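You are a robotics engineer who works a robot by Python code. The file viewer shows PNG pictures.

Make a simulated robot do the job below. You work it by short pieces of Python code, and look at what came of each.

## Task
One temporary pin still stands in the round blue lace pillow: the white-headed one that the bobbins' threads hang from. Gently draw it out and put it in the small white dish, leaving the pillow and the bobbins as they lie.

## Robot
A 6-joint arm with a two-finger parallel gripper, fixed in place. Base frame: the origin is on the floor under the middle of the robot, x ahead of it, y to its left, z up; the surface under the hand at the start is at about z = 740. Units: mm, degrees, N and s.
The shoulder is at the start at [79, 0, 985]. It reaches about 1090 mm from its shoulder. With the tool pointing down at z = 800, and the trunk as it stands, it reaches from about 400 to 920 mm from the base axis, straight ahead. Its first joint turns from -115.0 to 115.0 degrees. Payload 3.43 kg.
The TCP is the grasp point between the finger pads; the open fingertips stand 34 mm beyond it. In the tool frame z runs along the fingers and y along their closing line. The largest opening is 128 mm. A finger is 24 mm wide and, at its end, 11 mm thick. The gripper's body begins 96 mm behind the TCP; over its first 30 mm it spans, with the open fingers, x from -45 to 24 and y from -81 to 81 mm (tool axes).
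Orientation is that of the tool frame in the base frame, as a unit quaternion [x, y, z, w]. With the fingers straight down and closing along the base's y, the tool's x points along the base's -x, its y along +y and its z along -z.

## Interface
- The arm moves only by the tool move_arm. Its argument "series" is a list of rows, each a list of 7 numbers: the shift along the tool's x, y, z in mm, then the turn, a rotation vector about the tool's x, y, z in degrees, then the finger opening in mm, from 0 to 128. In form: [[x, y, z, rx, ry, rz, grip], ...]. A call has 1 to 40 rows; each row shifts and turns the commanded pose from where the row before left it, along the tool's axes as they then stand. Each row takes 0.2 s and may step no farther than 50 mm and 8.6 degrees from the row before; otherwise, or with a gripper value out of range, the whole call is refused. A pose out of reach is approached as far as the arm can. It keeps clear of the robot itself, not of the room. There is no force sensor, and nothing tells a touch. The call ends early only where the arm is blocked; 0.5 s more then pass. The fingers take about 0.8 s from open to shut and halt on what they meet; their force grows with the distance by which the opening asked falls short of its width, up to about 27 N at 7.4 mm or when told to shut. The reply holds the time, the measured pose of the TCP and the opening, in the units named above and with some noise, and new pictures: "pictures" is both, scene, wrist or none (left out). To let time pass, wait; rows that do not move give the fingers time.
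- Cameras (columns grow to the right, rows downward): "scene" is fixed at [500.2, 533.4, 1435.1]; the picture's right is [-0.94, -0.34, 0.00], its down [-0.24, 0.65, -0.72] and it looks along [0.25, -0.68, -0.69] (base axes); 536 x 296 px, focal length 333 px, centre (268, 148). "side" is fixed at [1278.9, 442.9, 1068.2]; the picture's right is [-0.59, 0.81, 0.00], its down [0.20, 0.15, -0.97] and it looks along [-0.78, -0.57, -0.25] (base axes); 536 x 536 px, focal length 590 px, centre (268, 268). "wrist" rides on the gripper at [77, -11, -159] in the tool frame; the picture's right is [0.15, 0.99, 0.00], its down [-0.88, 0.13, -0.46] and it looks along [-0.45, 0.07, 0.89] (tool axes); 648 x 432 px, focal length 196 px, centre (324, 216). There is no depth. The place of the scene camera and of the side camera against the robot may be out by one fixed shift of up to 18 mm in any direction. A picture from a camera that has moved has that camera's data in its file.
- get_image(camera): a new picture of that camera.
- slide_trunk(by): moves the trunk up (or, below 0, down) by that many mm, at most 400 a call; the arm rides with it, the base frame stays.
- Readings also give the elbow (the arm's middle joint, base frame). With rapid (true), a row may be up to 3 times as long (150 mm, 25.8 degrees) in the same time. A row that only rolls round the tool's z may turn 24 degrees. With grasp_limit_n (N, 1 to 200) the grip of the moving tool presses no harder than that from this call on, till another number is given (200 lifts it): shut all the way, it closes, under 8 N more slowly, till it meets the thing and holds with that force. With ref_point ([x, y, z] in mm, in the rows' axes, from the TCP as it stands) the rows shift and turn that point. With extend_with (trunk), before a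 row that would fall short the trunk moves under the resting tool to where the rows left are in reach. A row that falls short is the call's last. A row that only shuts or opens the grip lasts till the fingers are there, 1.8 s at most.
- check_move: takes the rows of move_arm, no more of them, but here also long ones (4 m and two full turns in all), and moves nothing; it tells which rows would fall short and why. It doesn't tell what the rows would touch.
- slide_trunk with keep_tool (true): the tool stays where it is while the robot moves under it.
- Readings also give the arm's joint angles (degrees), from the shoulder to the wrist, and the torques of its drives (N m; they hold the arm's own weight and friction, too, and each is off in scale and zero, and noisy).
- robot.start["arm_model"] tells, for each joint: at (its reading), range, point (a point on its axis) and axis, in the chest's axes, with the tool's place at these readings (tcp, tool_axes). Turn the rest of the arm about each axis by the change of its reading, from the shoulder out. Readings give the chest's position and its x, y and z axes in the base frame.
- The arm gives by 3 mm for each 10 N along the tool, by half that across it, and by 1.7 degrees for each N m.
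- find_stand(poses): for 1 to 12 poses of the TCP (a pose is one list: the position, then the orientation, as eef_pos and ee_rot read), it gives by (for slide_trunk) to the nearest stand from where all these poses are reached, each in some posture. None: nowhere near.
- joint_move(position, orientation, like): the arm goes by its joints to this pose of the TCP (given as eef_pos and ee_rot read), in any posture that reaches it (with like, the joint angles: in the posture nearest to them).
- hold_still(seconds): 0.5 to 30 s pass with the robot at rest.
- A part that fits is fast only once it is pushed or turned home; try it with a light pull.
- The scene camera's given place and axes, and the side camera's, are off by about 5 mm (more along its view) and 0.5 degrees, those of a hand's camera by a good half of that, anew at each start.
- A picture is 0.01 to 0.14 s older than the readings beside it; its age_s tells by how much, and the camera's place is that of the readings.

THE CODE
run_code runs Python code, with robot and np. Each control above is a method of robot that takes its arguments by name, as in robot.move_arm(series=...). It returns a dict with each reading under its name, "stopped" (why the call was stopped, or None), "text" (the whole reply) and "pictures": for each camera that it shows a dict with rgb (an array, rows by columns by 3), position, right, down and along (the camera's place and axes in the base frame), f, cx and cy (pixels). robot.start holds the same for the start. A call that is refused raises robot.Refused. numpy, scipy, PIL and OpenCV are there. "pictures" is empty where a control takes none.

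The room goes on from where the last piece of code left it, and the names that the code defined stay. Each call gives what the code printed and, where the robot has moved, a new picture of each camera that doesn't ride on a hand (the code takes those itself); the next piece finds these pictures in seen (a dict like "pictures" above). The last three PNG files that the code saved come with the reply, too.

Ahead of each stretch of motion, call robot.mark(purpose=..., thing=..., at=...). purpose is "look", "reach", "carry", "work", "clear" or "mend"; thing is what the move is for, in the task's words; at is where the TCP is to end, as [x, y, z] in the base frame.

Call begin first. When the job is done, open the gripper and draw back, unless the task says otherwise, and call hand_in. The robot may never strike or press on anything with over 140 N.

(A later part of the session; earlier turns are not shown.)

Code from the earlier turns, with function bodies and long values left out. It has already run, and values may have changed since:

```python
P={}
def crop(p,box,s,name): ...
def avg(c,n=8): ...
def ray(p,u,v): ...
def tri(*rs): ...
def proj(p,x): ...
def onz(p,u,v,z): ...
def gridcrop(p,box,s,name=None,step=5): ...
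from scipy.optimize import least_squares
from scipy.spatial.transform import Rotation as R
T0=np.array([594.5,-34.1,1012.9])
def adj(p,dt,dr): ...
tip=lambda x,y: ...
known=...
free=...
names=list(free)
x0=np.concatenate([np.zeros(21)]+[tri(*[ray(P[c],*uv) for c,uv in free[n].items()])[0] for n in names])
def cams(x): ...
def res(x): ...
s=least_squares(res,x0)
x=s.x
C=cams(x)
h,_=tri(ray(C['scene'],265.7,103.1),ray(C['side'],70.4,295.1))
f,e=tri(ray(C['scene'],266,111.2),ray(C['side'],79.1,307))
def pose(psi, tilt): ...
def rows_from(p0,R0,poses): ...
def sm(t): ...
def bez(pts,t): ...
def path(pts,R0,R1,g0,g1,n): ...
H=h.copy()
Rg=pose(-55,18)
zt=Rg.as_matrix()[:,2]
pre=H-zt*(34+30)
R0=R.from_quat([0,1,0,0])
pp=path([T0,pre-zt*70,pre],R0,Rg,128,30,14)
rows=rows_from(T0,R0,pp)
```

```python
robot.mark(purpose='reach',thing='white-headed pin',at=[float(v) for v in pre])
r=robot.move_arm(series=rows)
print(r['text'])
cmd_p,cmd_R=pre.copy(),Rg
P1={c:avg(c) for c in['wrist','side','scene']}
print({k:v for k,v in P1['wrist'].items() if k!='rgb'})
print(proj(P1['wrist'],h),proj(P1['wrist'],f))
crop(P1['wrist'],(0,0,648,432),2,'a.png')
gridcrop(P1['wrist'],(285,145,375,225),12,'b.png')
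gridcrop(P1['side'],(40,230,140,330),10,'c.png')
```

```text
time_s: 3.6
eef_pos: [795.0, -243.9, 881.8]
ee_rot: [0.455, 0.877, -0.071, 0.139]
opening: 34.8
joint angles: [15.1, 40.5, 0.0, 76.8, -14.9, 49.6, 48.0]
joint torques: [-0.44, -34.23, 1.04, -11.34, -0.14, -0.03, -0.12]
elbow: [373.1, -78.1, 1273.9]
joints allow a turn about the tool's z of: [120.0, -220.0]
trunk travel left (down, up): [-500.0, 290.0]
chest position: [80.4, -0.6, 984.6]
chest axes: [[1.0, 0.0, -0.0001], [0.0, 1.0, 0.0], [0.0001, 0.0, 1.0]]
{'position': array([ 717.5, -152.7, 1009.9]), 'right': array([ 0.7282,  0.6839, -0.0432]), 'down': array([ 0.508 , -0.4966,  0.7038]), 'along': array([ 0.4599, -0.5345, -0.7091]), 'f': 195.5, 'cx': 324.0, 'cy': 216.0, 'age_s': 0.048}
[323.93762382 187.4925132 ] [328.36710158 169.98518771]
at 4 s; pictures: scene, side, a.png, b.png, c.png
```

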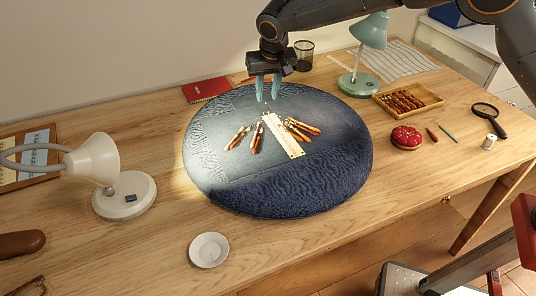

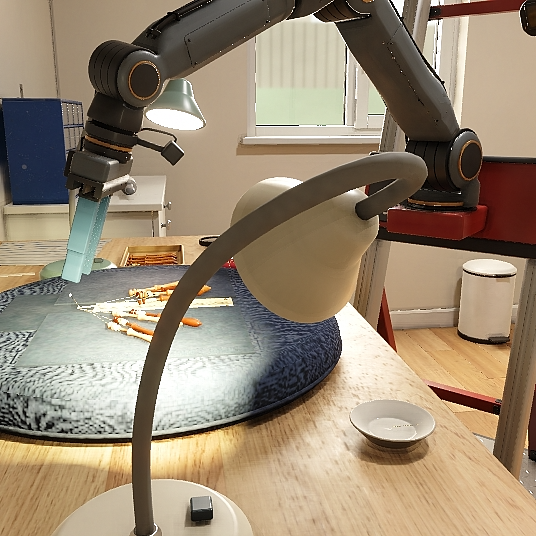

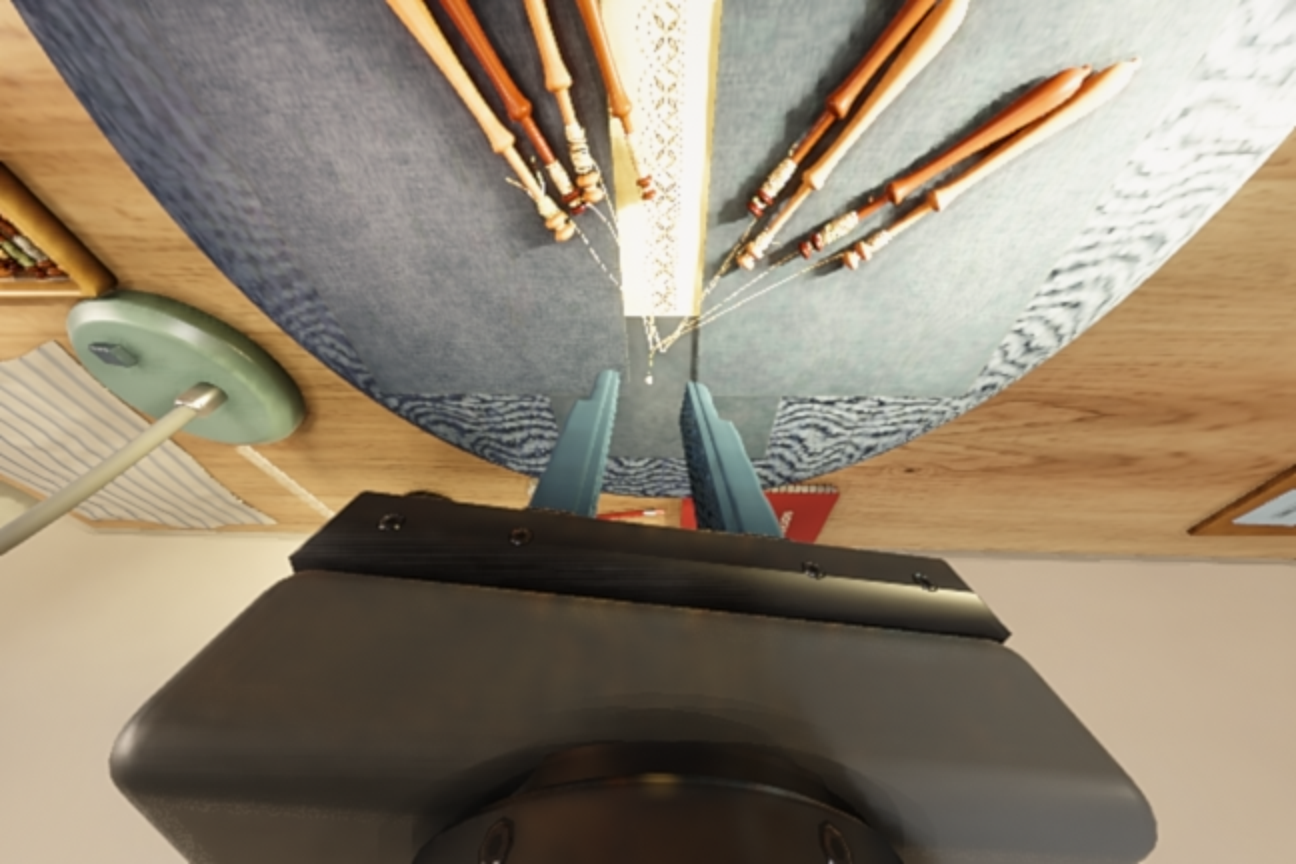

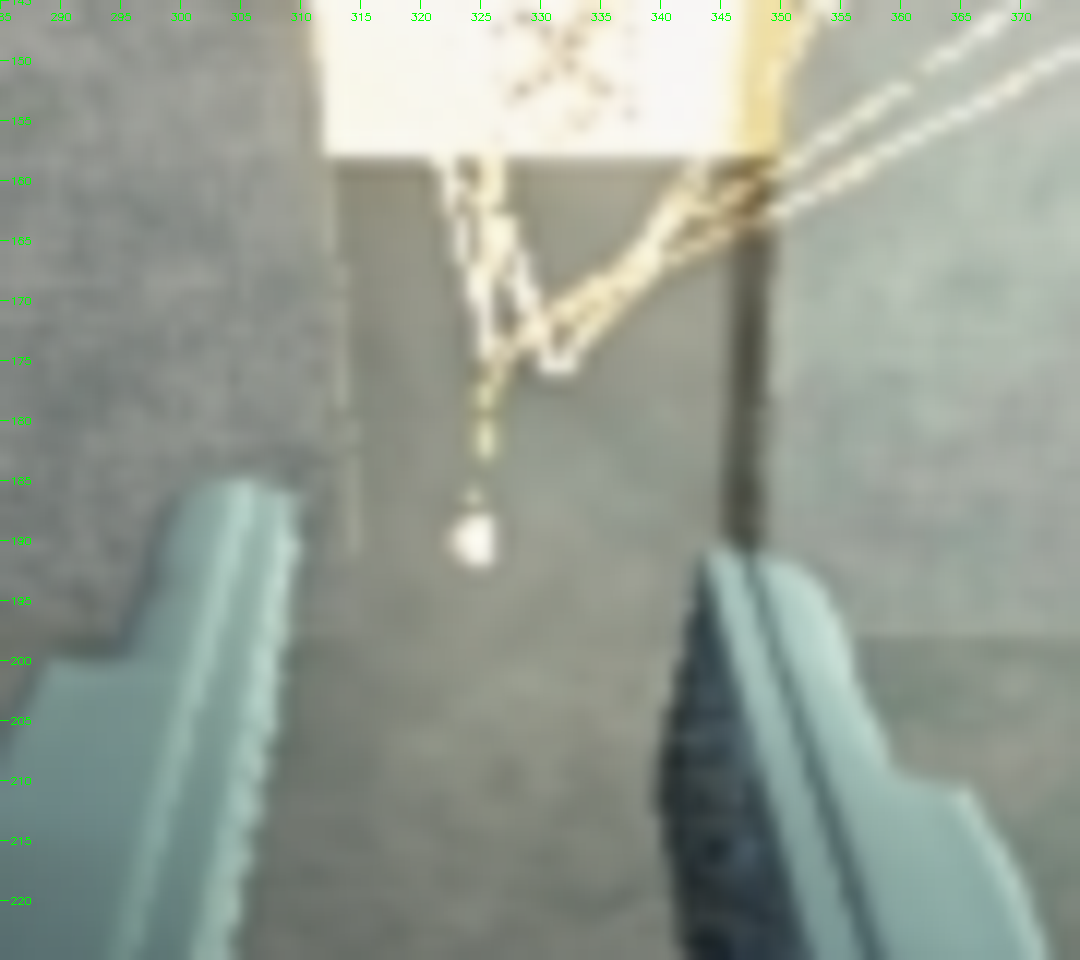

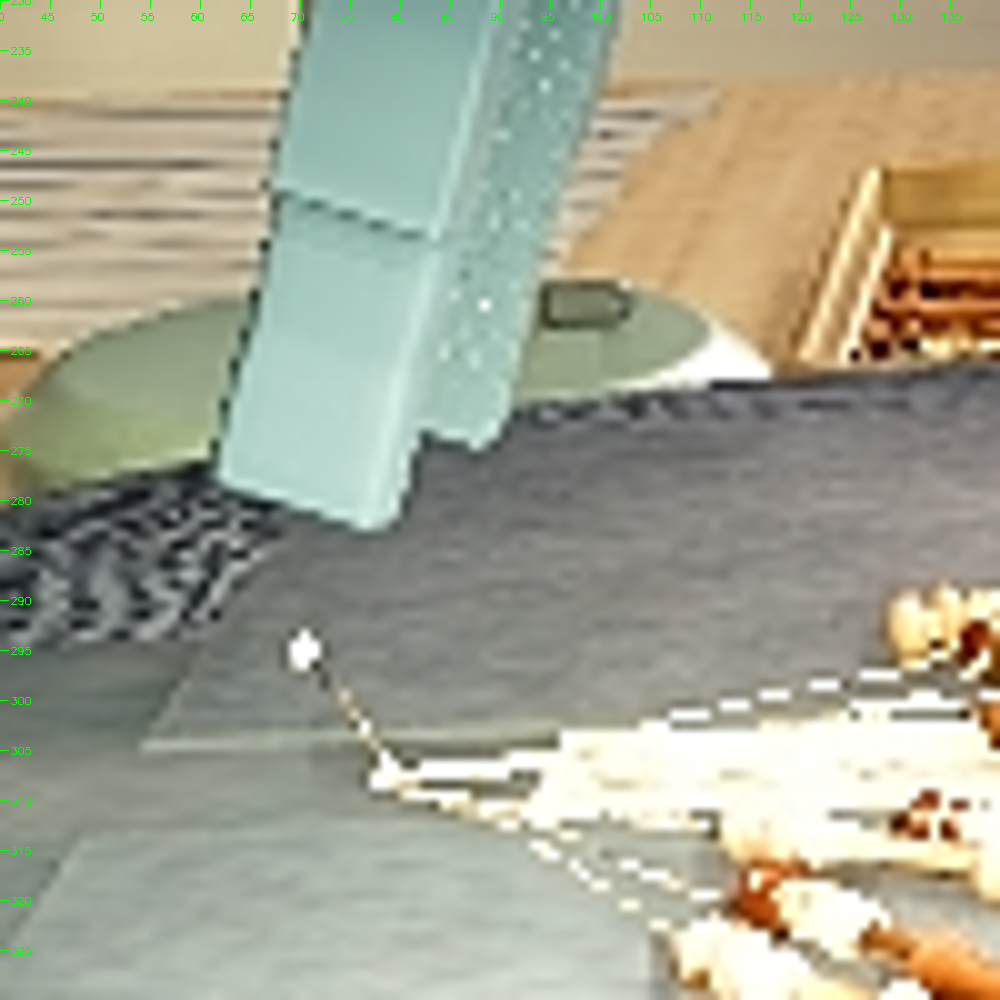

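```python
sts=[robot.get_image(camera='wrist') for i in range(10)]
print(sts[-1].keys()); print(sts[-1]['text'])
print(np.array([s_['pictures']['wrist']['position'] for s_ in sts]))
P1={c:avg(c,10) for c in['wrist','side','scene']}
gridcrop(P1['wrist'],(295,160,360,220),16,'a.png')
gridcrop(P1['scene'],(245,75,295,125),18,'b.png')
gridcrop(P1['side'],(55,262,105,318),18,'c.png')
```

```text
dict_keys(['stopped', 'text', 'taken', 'pictures'])
taken
[[ 717.5 -152.7 1009.9]
 [ 717.5 -152.7 1009.9]
 [ 717.5 -152.7 1009.9]
 [ 717.5 -152.7 1009.9]
 [ 717.5 -152.7 1009.9]
 [ 717.5 -152.7 1009.9]
 [ 717.5 -152.7 1009.9]
 [ 717.5 -152.7 1009.9]
 [ 717.5 -152.7 1009.9]
 [ 717.5 -152.7 1009.9]]
at 4 s; pictures: a.png, b.png, c.png
```

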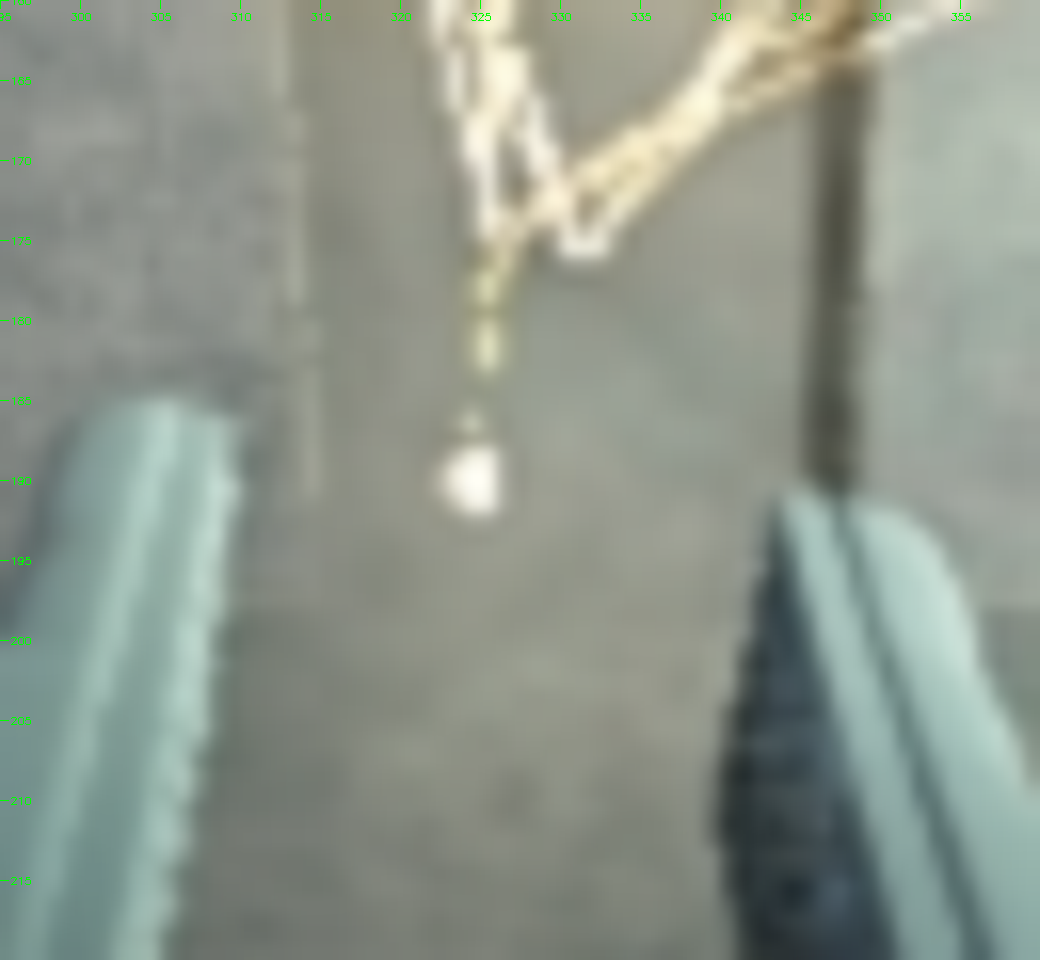

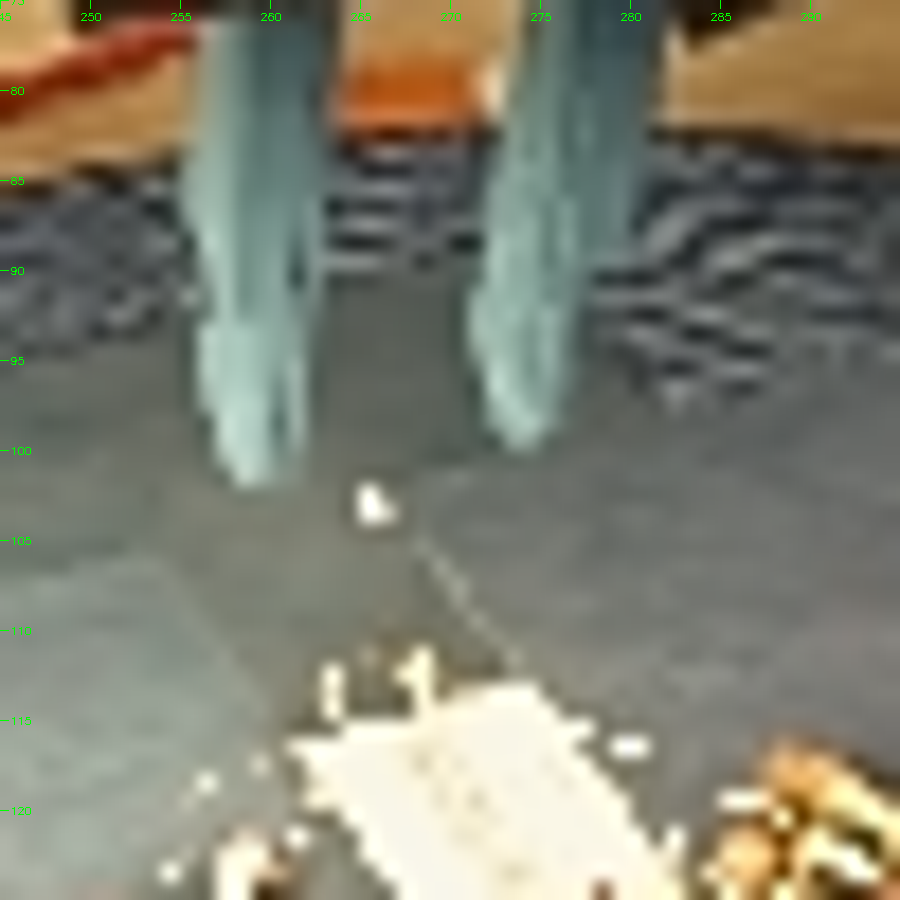

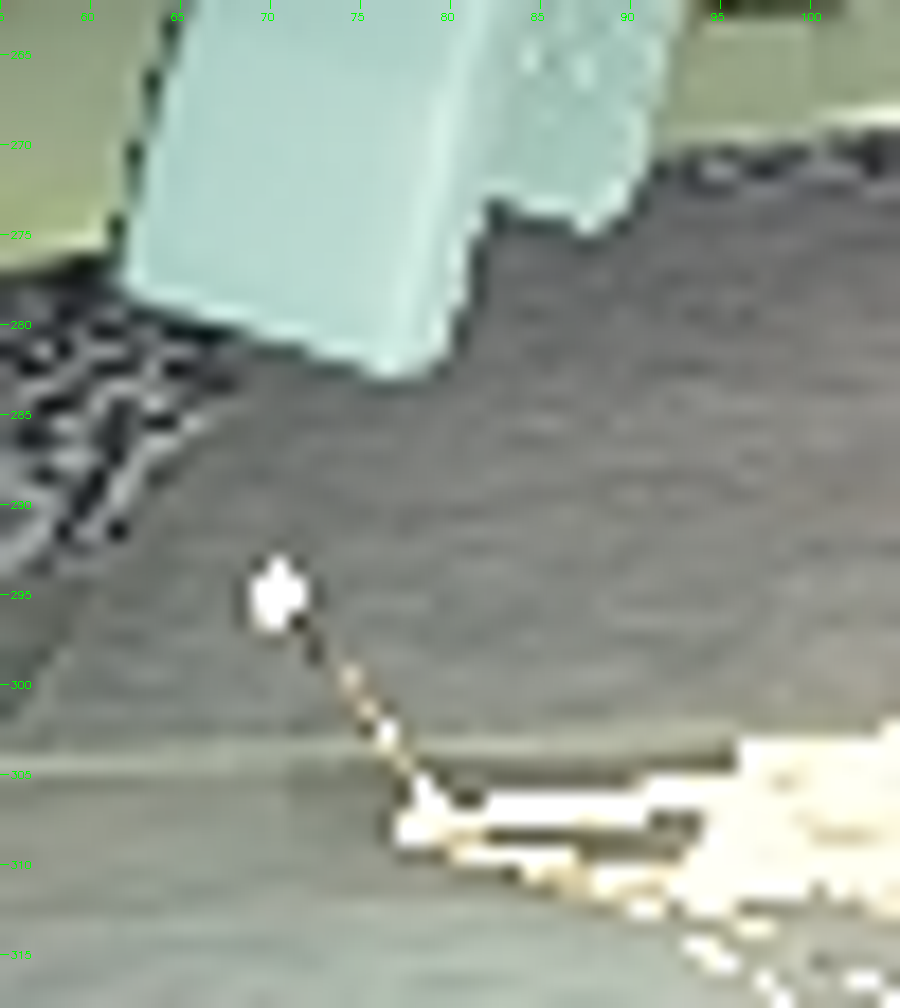

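```python
T1=np.array(r['eef_pos']);R1=R.from_quat(r['ee_rot'])
print('R err',np.degrees((Rg.inv()*R1).as_rotvec()))
# tool-frame camera from start
W0=P['wrist'];W1=P1['wrist']
M0=np.array([W0['right'],W0['down'],W0['along']]).T;M1=np.array([W1['right'],W1['down'],W1['along']]).T
Rc=R.from_matrix(M1@M0.T)*R0
print('R err by cam',np.degrees((Rg.inv()*Rc).as_rotvec()))
print('cam in tool',R0.inv().apply(W0['position']-T0),Rc.inv().apply(W1['position']-T1))
R1=Rc
t1=lambda x,y,z=34:T1+R1.apply([x,y,z])
g=34.8/2
known2=known+[('w1',t1(12,-g),(310,186)),('w1',t1(12,g),(343.7,190.7)),('w1',t1(-12,g),(339.7,211)),
 ('side',t1(-12,g+10),(61.7,278)),('side',t1(12,g+10),(77.5,283.3)),('side',t1(12,-g),(89,275.3)),
 ('scene',t1(12,g+5),(259.5,102.2)),('scene',t1(12,-g-5),(274,100))]
def cams(x):
    d={'scene':adj(P['scene'],x[0:3]+x[3:6],x[6:9]),'side':adj(P['side'],x[0:3]+x[9:12],x[12:15])}
    d['wrist']=adj(W0,R0.apply(x[15:18]),R0.apply(x[18:21]));d['w1']=adj(W1,R1.apply(x[15:18]),R1.apply(x[18:21]))
    return d
free['head']['w1']=(324.5,190.0)
free['cf1']={'w1':(312,158),'scene':(274.6,112.8),'side':(96,303)}
free['cf2']={'w1':(349.7,158),'scene':(260.7,116.3)}
free['apex2']={'w1':(331.5,175.7),'side':(77.8,308.2)}
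names=list(free);x00=np.zeros(21);C0=cams(x00)
x0=np.concatenate([x00]+[tri(*[ray(C0[c],*uv) for c,uv in free[n].items()])[0] for n in names])
def res(x):
    C=cams(x);r=[x[0:3]/10,x[3:6]/4,x[6:9]/.35,x[9:12]/4,x[12:15]/.35,x[15:18]/2,x[18:21]/.25]
    for c,X,uv in known2:r.append((proj(C[c],X)-uv)/.7)
    for i,n in enumerate(names):
        for c,uv in free[n].items(): r.append((proj(C[c],x[21+3*i:24+3*i])-uv)/.5)
    return np.concatenate(r)
s=least_squares(res,x0,loss='soft_l1');x=s.x;C=cams(x)
print(x[:21].round(2),s.cost)
for c,X,uv in known2: print(c,(proj(C[c],X)-uv).round(1))
for i,n in enumerate(names):print(n,x[21+3*i:24+3*i].round(1),[ (c,(proj(C[c],x[21+3*i:24+3*i])-uv).round(1)) for c,uv in free[n].items()])
H=x[21+3*names.index('head'):][:3]
print('head in tool',R1.inv().apply(H-T1))
n1=np.cross(ray(C['w1'],324.5,190)[1],ray(C['w1'],326.0,175)[1]);n2=np.cross(ray(C['side'],70.4,295)[1],ray(C['side'],78.7,305.7)[1])
a=np.cross(n1,n2);a/=np.linalg.norm(a);a*=np.sign(a[2])
print('axis',a,'tilt',np.degrees(np.arccos(a[2])),'az',np.degrees(np.arctan2(a[1],a[0])),'in tool',R1.inv().apply(a))
F=H-a*(H[2]-800.5)/a[2];print(F,np.linalg.norm(H-F),[proj(C[c],F) for c in('w1','side','scene')])
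im=P1['side']['rgb'][290:310,66:84].mean(2).astype(int);print(im)
print(P1['wrist']['rgb'][172:194,320:331].mean(2).astype(int))
```

```text
R err [-0.16081809  0.04591944 -0.13269357]
R err by cam [-0.09486532  0.19803015 -0.04038331]
cam in tool [  77.3  -12.3 -160.7] [  74.29741649  -10.85945535 -158.41485452]
[ 1.188e+01 -1.760e+00 -4.540e+00 -1.800e-01 -1.210e+00 -8.600e-01
 -5.900e-01  1.000e-02 -0.000e+00  1.500e+00  9.100e-01  1.800e-01
 -2.500e-01 -1.100e-01  1.000e-02  1.540e+00 -1.350e+00  9.400e-01
  8.000e-02 -6.000e-02 -1.800e-01] 24.404547600681266
wrist [1.  0.8]
wrist [1.3 1.9]
wrist [0.5 0.3]
wrist [-0.   1.6]
scene [-0.6  0.2]
scene [0.9 0.3]
scene [-2.7 -0.1]
scene [-0.   0.3]
side [0.1 0.1]
side [-0.2 -0.2]
w1 [-0.4 -1.6]
w1 [-0.5 -1.4]
w1 [-0.8 -0.8]
side [-0.   0.3]
side [1.2 0.1]
side [-0.  -0.2]
scene [ 0.6 -0.2]
scene [ 0.5 -0.2]
tackA [ 644.3 -111.3  800.2] [('wrist', array([-0.1,  0.2])), ('scene', array([0.2, 0. ])), ('side', array([0.1, 0.1]))]
tackB [667.  -88.8 800.4] [('wrist', array([-0.2,  0.3])), ('scene', array([ 0.2, -0.1])), ('side', array([0.2, 0.1]))]
corA [ 633.3 -109.5  800.5] [('wrist', array([ 0.1, -0.1])), ('scene', array([-0.1,  0.3])), ('side', array([-0.2, -0.2]))]
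corB [665.  -77.8 801.1] [('wrist', array([-0.2, -0.1])), ('scene', array([-0.3, -0.6])), ('side', array([0.3, 0.1]))]
bob [761.7 -52.5 807.5] [('wrist', array([0.3, 0.2])), ('scene', array([0.6, 0. ])), ('side', array([-0.2,  0. ]))]
head [ 807.8 -261.9  821. ] [('scene', array([-0.4,  0.2])), ('side', array([-0. , -0.1])), ('w1', array([-0.1, -0. ]))]
dishfloor [763.2 215.8 745.8] [('scene', array([-0.1,  0.3])), ('side', array([-0.1, -0.1]))]
dishrim [763.6 215.6 756.8] [('scene', array([ 0. , -0.3])), ('side', array([0.1, 0.1]))]
cf1 [ 774.9 -249.2  802.9] [('w1', array([-0.1, -0.2])), ('scene', array([-0.7, -0.3])), ('side', array([-0.1, -0. ]))]
cf2 [ 806.8 -219.6  800.8] [('w1', array([0., 0.])), ('scene', array([0.2, 0.1]))]
apex2 [ 807.  -249.4  803.7] [('w1', array([ 0. , -0.5])), ('side', array([-0.5, -0.2]))]
head in tool [-2.41701819  0.07479529 64.68491958]
axis [ 0.32949803 -0.43191847  0.83956982] tilt 32.90527822658683 az -52.661044271081586 in tool [-0.77350527  0.0226713  -0.63338425]
[ 799.78689282 -251.35799774  800.5       ] 24.35937053677253 [array([326.28338009, 171.1629552 ]), array([ 80.9125612 , 308.59124165]), array([266.59570751, 111.0357025 ])]
[[114 121 125 129 121 119 119 116 115 114 122 116 115 120 115 117 124 127]
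 [112 116 118 120 119 110 118 122 120 125 124 116 124 131 136 140 138 139]
 [128 129 126 120 115 116 115 128 133 136 133 134 136 131 127 123 129 132]
 [119 115 119  96 255 103 126 128 128 128 129 130 127 127 138 141 145 139]
 [119 120 103 255 255 255 104 124 119 125 125 122 126 130 132 137 136 138]
 [120 125 100 255 254 255  99 118 133 139 139 142 141 123 127 134 135 129]
 [127 129 102 205 255  60 122 130 133 126 126 130 127 128 130 129 126 125]
 [136 135 130 126 118 130  91 135 129 135 135 133 124 128 126 122 128 134]
 [127 133 132 131 134 142  78 142 134 142 149 146 140 132 134 137 137 134]
 [130 131 127 135 140 142 138 134 202 137 139 138 141 146 151 146 145 141]
 [132 133 134 130 141 138 139 136 159 134 134 140 143 142 142 146 145 146]
 [134 140 143 142 142 133 125 124 123 196 115 137 145 145 148 144 141 144]
 [122 132 129 125 132 113 122 131 135  90 255 133 144 136 136 152 143 141]
 [154 165 161 162 161 163 165 173 172 169 217 145 167 176 182 184 187 188]
 [164 167 156 154 154 137 133 142 122 122 115 181 106 107 116 119 121 125]
 [139 141 138 139 135 119 119 120 120 116 111  98 255  95 125 130 112 107]
 [141 144 145 148 150 131 131 132 131 133 121  96 254 252  88  88 255 255]
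 [144 146 147 146 149 140 141 136 129 127 103 238 250 250 251 250 253 253]
 [151 151 149 148 149 142 139 137 137 132 111 255 252 222 186 186  83  85]
 [153 151 150 150 151 148 148 142 146 150 142 116 120 111 221 252 250 253]]
[[147 144 141 135 163 218 170 146 201 236 224]
 [146 144 141 134 163 227 207 185 207 214 212]
 [146 144 141 135 157 208 196 194 160 166 214]
 [145 143 141 135 135 164 187 159 123 148 216]
 [145 145 142 137 134 159 185 147 123 132 154]
 [145 145 143 140 157 195 166 138 133 134 133]
 [143 144 144 143 159 191 155 139 140 142 142]
 [142 144 144 144 146 157 144 141 145 146 145]
 [144 145 147 145 158 189 158 145 149 149 147]
 [146 147 147 145 166 208 167 148 151 151 150]
 [146 148 147 145 162 200 165 149 151 151 150]
 [146 148 146 146 149 161 152 150 151 151 151]
 [146 146 145 145 144 145 148 151 152 153 154]
 [145 144 143 147 159 150 148 151 153 155 155]
 [142 141 140 155 183 157 145 151 154 157 158]
 [142 141 138 145 163 163 149 150 155 158 160]
 [144 142 149 185 224 221 166 148 154 158 158]
 [145 146 172 226 248 239 170 147 152 155 155]
 [145 148 175 222 247 240 172 149 153 154 153]
 [145 146 155 189 228 225 168 151 154 155 153]
 [145 146 145 152 166 167 151 151 154 154 152]
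 [142 145 146 145 147 148 150 152 152 150 148]]
at 4 s; pictures: none, as the robot has not moved
```

```python
# wrist camera in the tool frame, calibrated on the fingertips only
Wt=dict(W0);Wt['position']=np.array([77,-11,-159.])
for k in('right','down','along'):Wt[k]=R0.inv().apply(W0[k])
obs=[((12,-64.1,34),(264.3,179.3)),((-12,-64.1,34),(263.7,199.7)),((12,64.1,34),(386.3,197.5)),((-12,64.1,34),(380.5,216))]
def rw(v):
    c=adj(Wt,v[:3],v[3:6]);g=v[6]/2
    o=obs+[((12,-g,34),(310,186)),((12,g,34),(343.7,190.7)),((-12,g,34),(339.7,211))]
    return np.concatenate([v[:3]/2,v[3:6]/.25,[(v[6]-34.8)/3]]+[(proj(c,X)-uv)/.5 for X,uv in o])
sv=least_squares(rw,[0,0,0,0,0,0,34.8]);print(sv.x.round(2),rw(sv.x).round(1))
Wc=adj(Wt,sv.x[:3],sv.x[3:6])
for z in(62,64,66):print(onz(Wc,324.5,190,z))
T1c=W1['position']-R1.apply([77,-11,-159]);print(T1c,T1,pre)
```

```text
[ 5.800e-01 -1.710e+00 -4.400e-01  1.000e-01 -3.000e-02 -1.200e-01
  3.558e+01] [ 0.3 -0.9 -0.2  0.4 -0.1 -0.5  0.3  0.1 -0.6  0.7  1.9  0.6 -1.4 -0.5
  1.4 -0.5 -0.8 -0.1 -0.3 -0.7  0.1]
[-0.30064926 -0.51825155 62.        ]
[-1.00401818 -0.40812246 64.        ]
[-1.70738711 -0.29799336 66.        ]
[ 796.69591695 -246.07196636  882.06932044] [ 795.  -243.9  881.8] [ 796.42097541 -244.72322445  880.75007772]
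at 4 s; pictures: none, as the robot has not moved
```

```python
d=np.array([0.5,-0.4,36.]);fr=[.15,.27,.28,.2,.1];gs=[26,22,18,14,14]
rows=[[*(d*k),0,0,0,g_] for k,g_ in zip(fr,gs)]+[[0,0,0,0,0,0,14]]
rows=[[float(v) for v in q] for q in rows]
cmd_p=cmd_p+cmd_R.apply(d)
robot.mark(purpose='reach',thing='white-headed pin',at=[float(v) for v in cmd_p])
r=robot.move_arm(series=rows);print(r['text'],cmd_p)
P2={c:avg(c,6) for c in['wrist','side','scene']}
print(P2['wrist']['position']-cmd_R.apply([77,-11,-159]))
print('expected',proj(Wc,[-1.5,0,28]))
gridcrop(P2['wrist'],(295,165,360,225),16,'a.png')
gridcrop(P2['scene'],(245,80,295,130),18,'b.png')
gridcrop(P2['side'],(50,270,105,320),18,'c.png')
```

```text
time_s: 5.0
eef_pos: [802.1, -252.8, 847.9]
ee_rot: [0.455, 0.877, -0.071, 0.138]
opening: 14.0
joint angles: [15.6, 43.7, 0.0, 76.0, -15.3, 47.2, 48.3]
joint torques: [-0.82, -35.16, 0.59, -9.69, -0.13, -0.13, -0.14]
elbow: [386.5, -85.4, 1257.9]
joints allow a turn about the tool's z of: [120.0, -220.0]
trunk travel left (down, up): [-500.0, 290.0]
chest position: [80.4, -0.6, 984.6]
chest axes: [[1.0, 0.0, -0.0001], [0.0, 1.0, 0.0], [0.0001, 0.0, 1.0]] [ 802.20137798 -253.67587358  846.35753463]
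[ 802.39638401 -253.42624322  849.07632248]
expected [324.82938118 202.22522626]
at 5 s; pictures: scene, side, a.png, b.png, c.png
```

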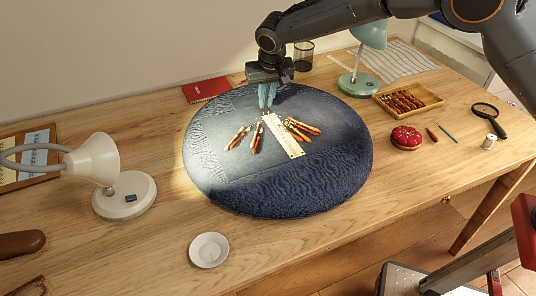

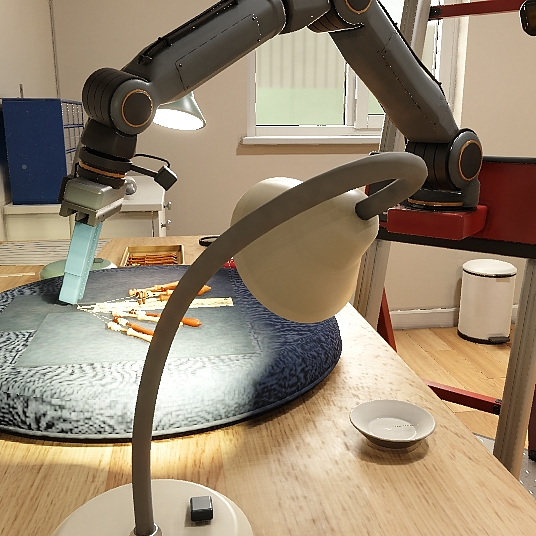

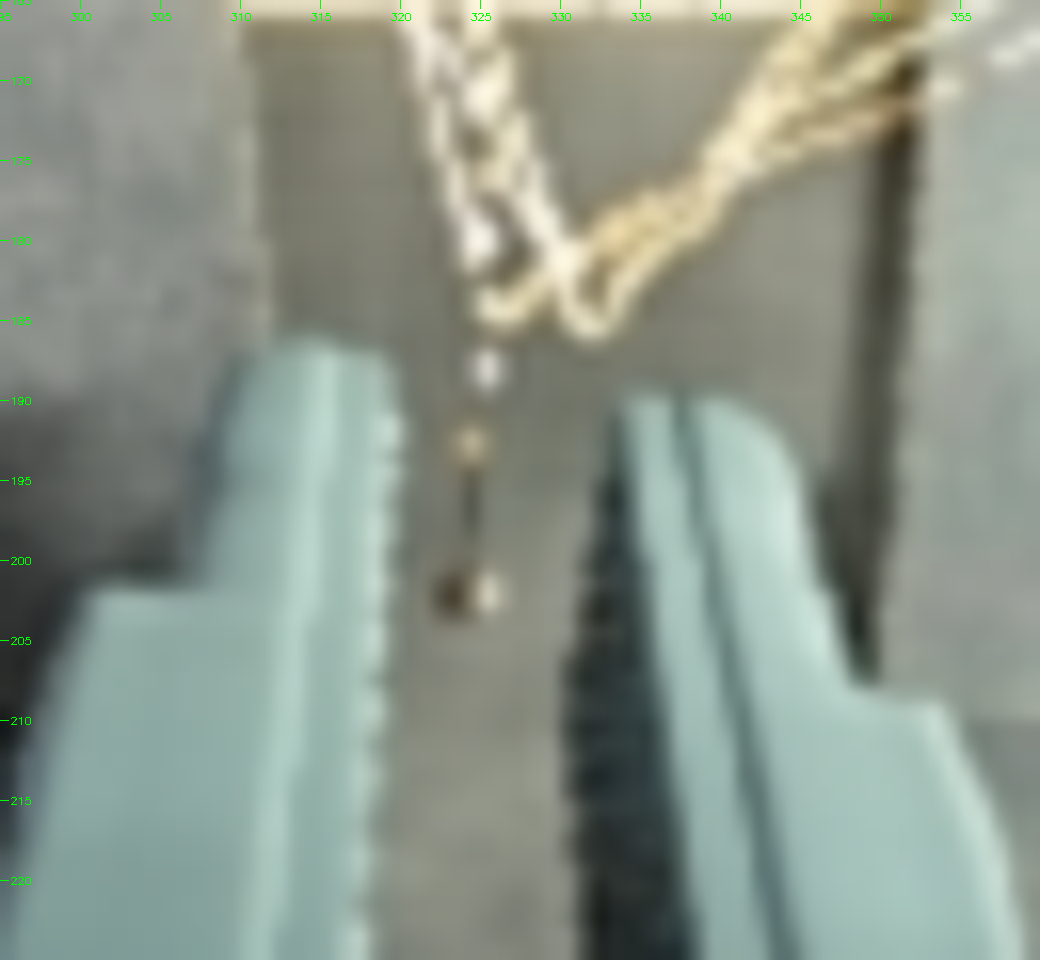

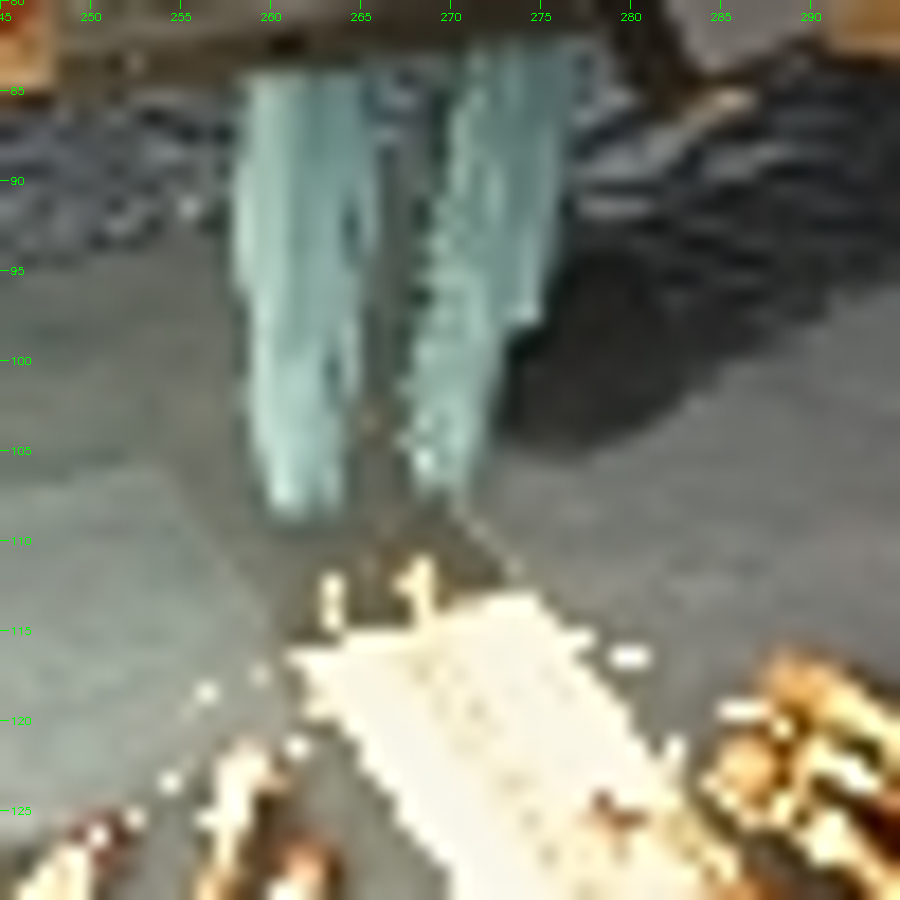

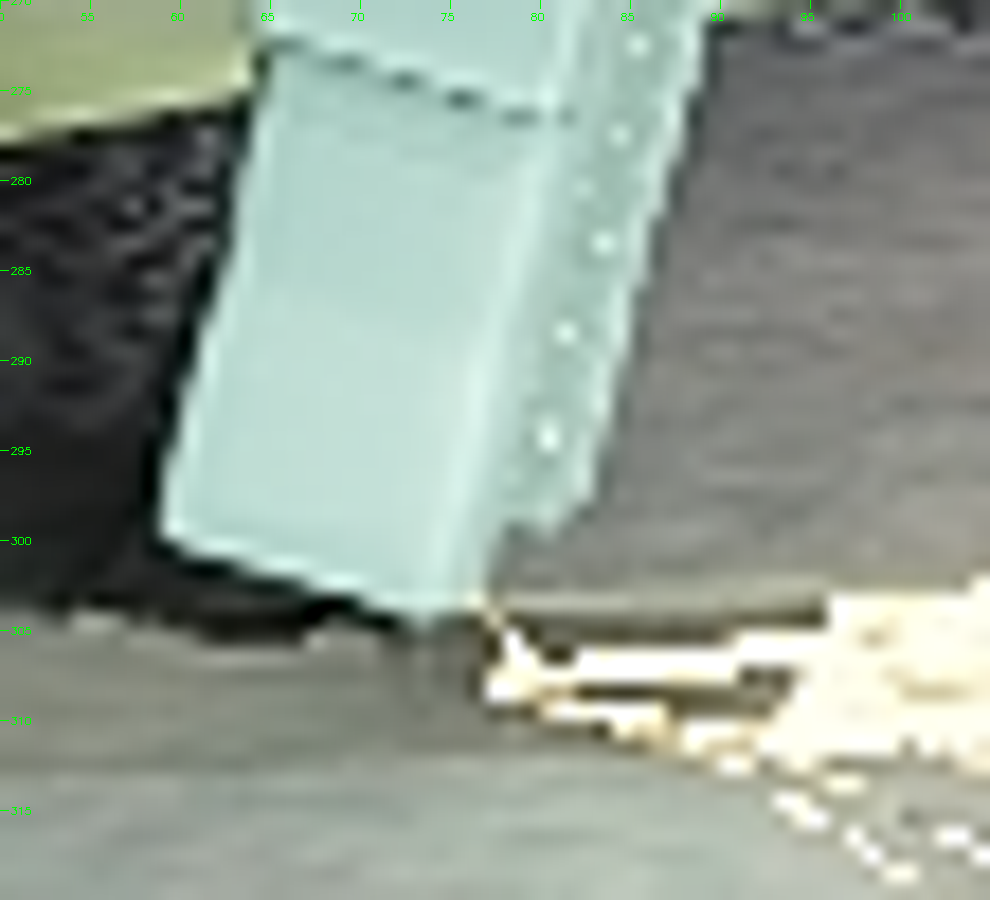

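```python
d=np.array([0.,-0.6,1.2]);cmd_p=cmd_p+cmd_R.apply(d)
robot.mark(purpose='reach',thing='white-headed pin',at=[float(v) for v in cmd_p])
r=robot.move_arm(series=[[0,-0.6,1.2,0,0,0,10],[0,0,0,0,0,0,0]],grasp_limit_n=15);print(r['text'],cmd_p)
P3={c:avg(c,6) for c in['wrist','side','scene']}
gridcrop(P3['wrist'],(295,165,360,225),16,'a.png')
gridcrop(P3['side'],(50,270,105,320),18,'c.png')
```

```text
time_s: 6.1
eef_pos: [801.6, -254.3, 845.6]
ee_rot: [0.455, 0.877, -0.071, 0.138]
opening: 2.7
joint angles: [15.7, 43.9, 0.0, 75.9, -15.3, 47.2, 48.2]
joint torques: [-0.18, -35.41, 0.31, -10.58, -0.14, 0.1, -0.13]
elbow: [390.0, -87.3, 1259.7]
joints allow a turn about the tool's z of: [120.0, -220.0]
trunk travel left (down, up): [-500.0, 290.0]
chest position: [80.4, -0.6, 984.6]
chest axes: [[1.0, 0.0, -0.0001], [0.0, 1.0, 0.0], [0.0001, 0.0, 1.0]] [ 801.92258059 -254.32377772  845.21626681]
at 6 s; pictures: scene, side, a.png, c.png
```

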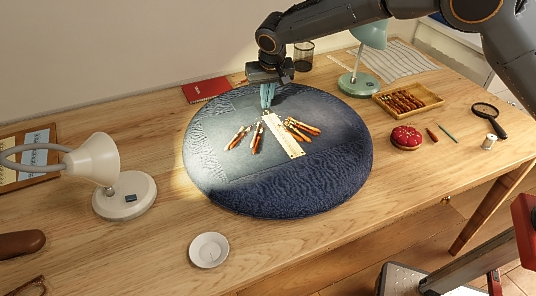

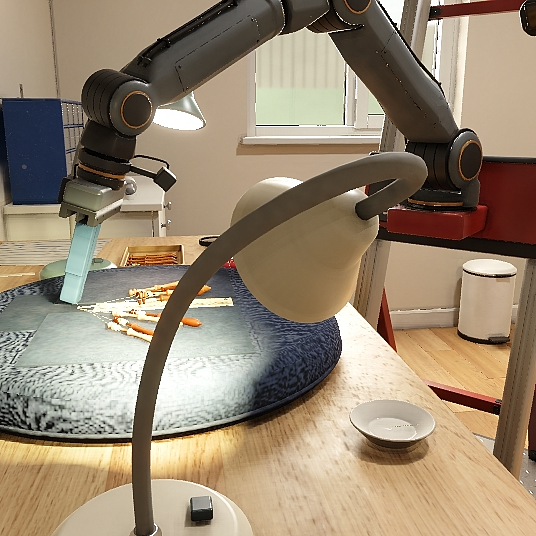

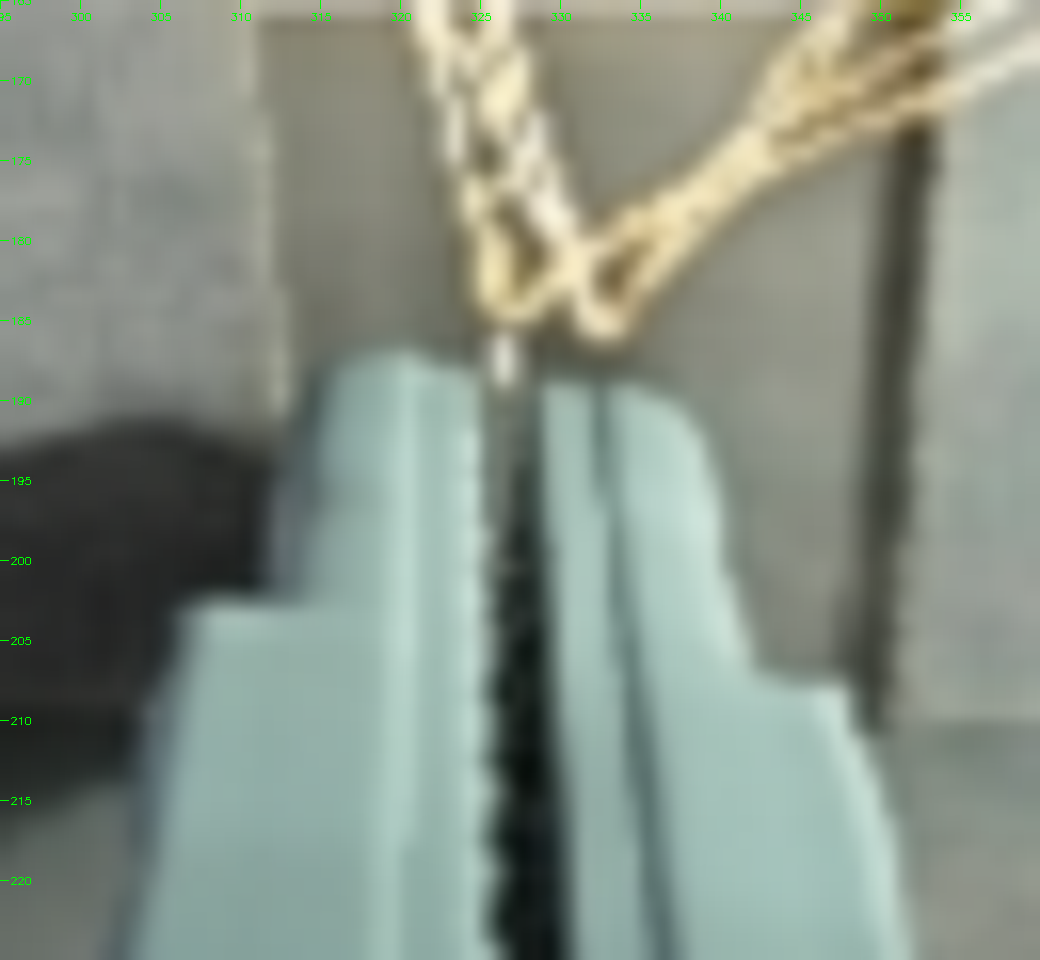

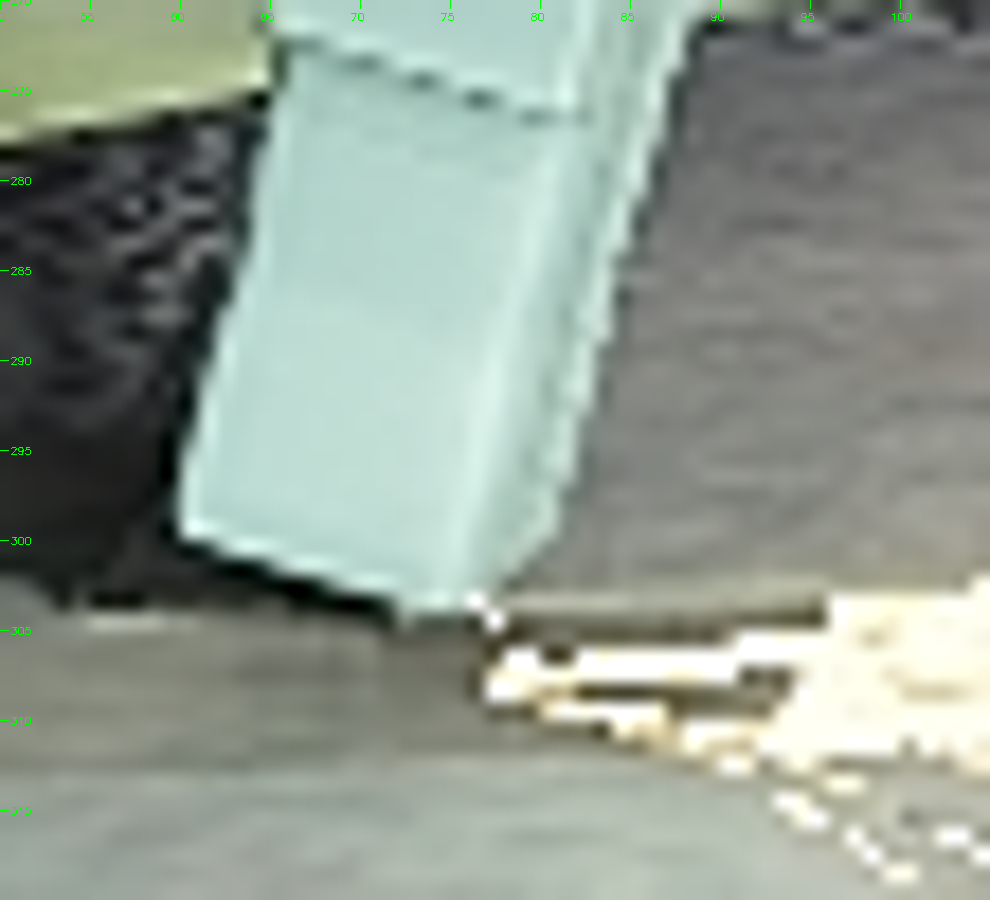

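```python
at_=cmd_R.inv().apply(a);print(at_)
steps=[.6,1,1.4,1.6,1.8,1.8,1.8,2,2,2,2,2.2,2.4,2.6,2.8,2.5,1.5]
cmd_p=cmd_p+a*sum(steps)
robot.mark(purpose='work',thing='white-headed pin',at=[float(v) for v in cmd_p])
r=robot.move_arm(series=[[*[float(v) for v in at_*k],0,0,0,0] for k in steps]);print(r['text'],cmd_p)
P4={c:avg(c,6) for c in['wrist','side','scene']}
gridcrop(P4['wrist'],(290,140,365,215),13,'a.png')
gridcrop(P4['side'],(40,260,110,320),15,'b.png')
crop(P4['scene'],(200,70,340,180),7,'c.png')
```

```text
[-0.77567406  0.02217073 -0.63074417]
time_s: 9.9
eef_pos: [812.1, -266.8, 873.0]
ee_rot: [0.455, 0.877, -0.071, 0.138]
opening: 2.7
joint angles: [16.6, 44.2, 0.0, 71.4, -14.1, 51.1, 45.8]
joint torques: [-0.07, -36.08, 0.21, -10.91, -0.07, 0.06, -0.17]
elbow: [387.3, -92.9, 1256.2]
joints allow a turn about the tool's z of: [120.0, -210.0]
trunk travel left (down, up): [-500.0, 290.0]
chest position: [80.4, -0.6, 984.6]
chest axes: [[1.0, 0.0, 0.0], [0.0, 1.0, 0.0], [0.0, 0.0, 1.0]] [ 812.46651744 -268.14516873  872.08250113]
at 10 s; pictures: scene, side, a.png, b.png, c.png
```

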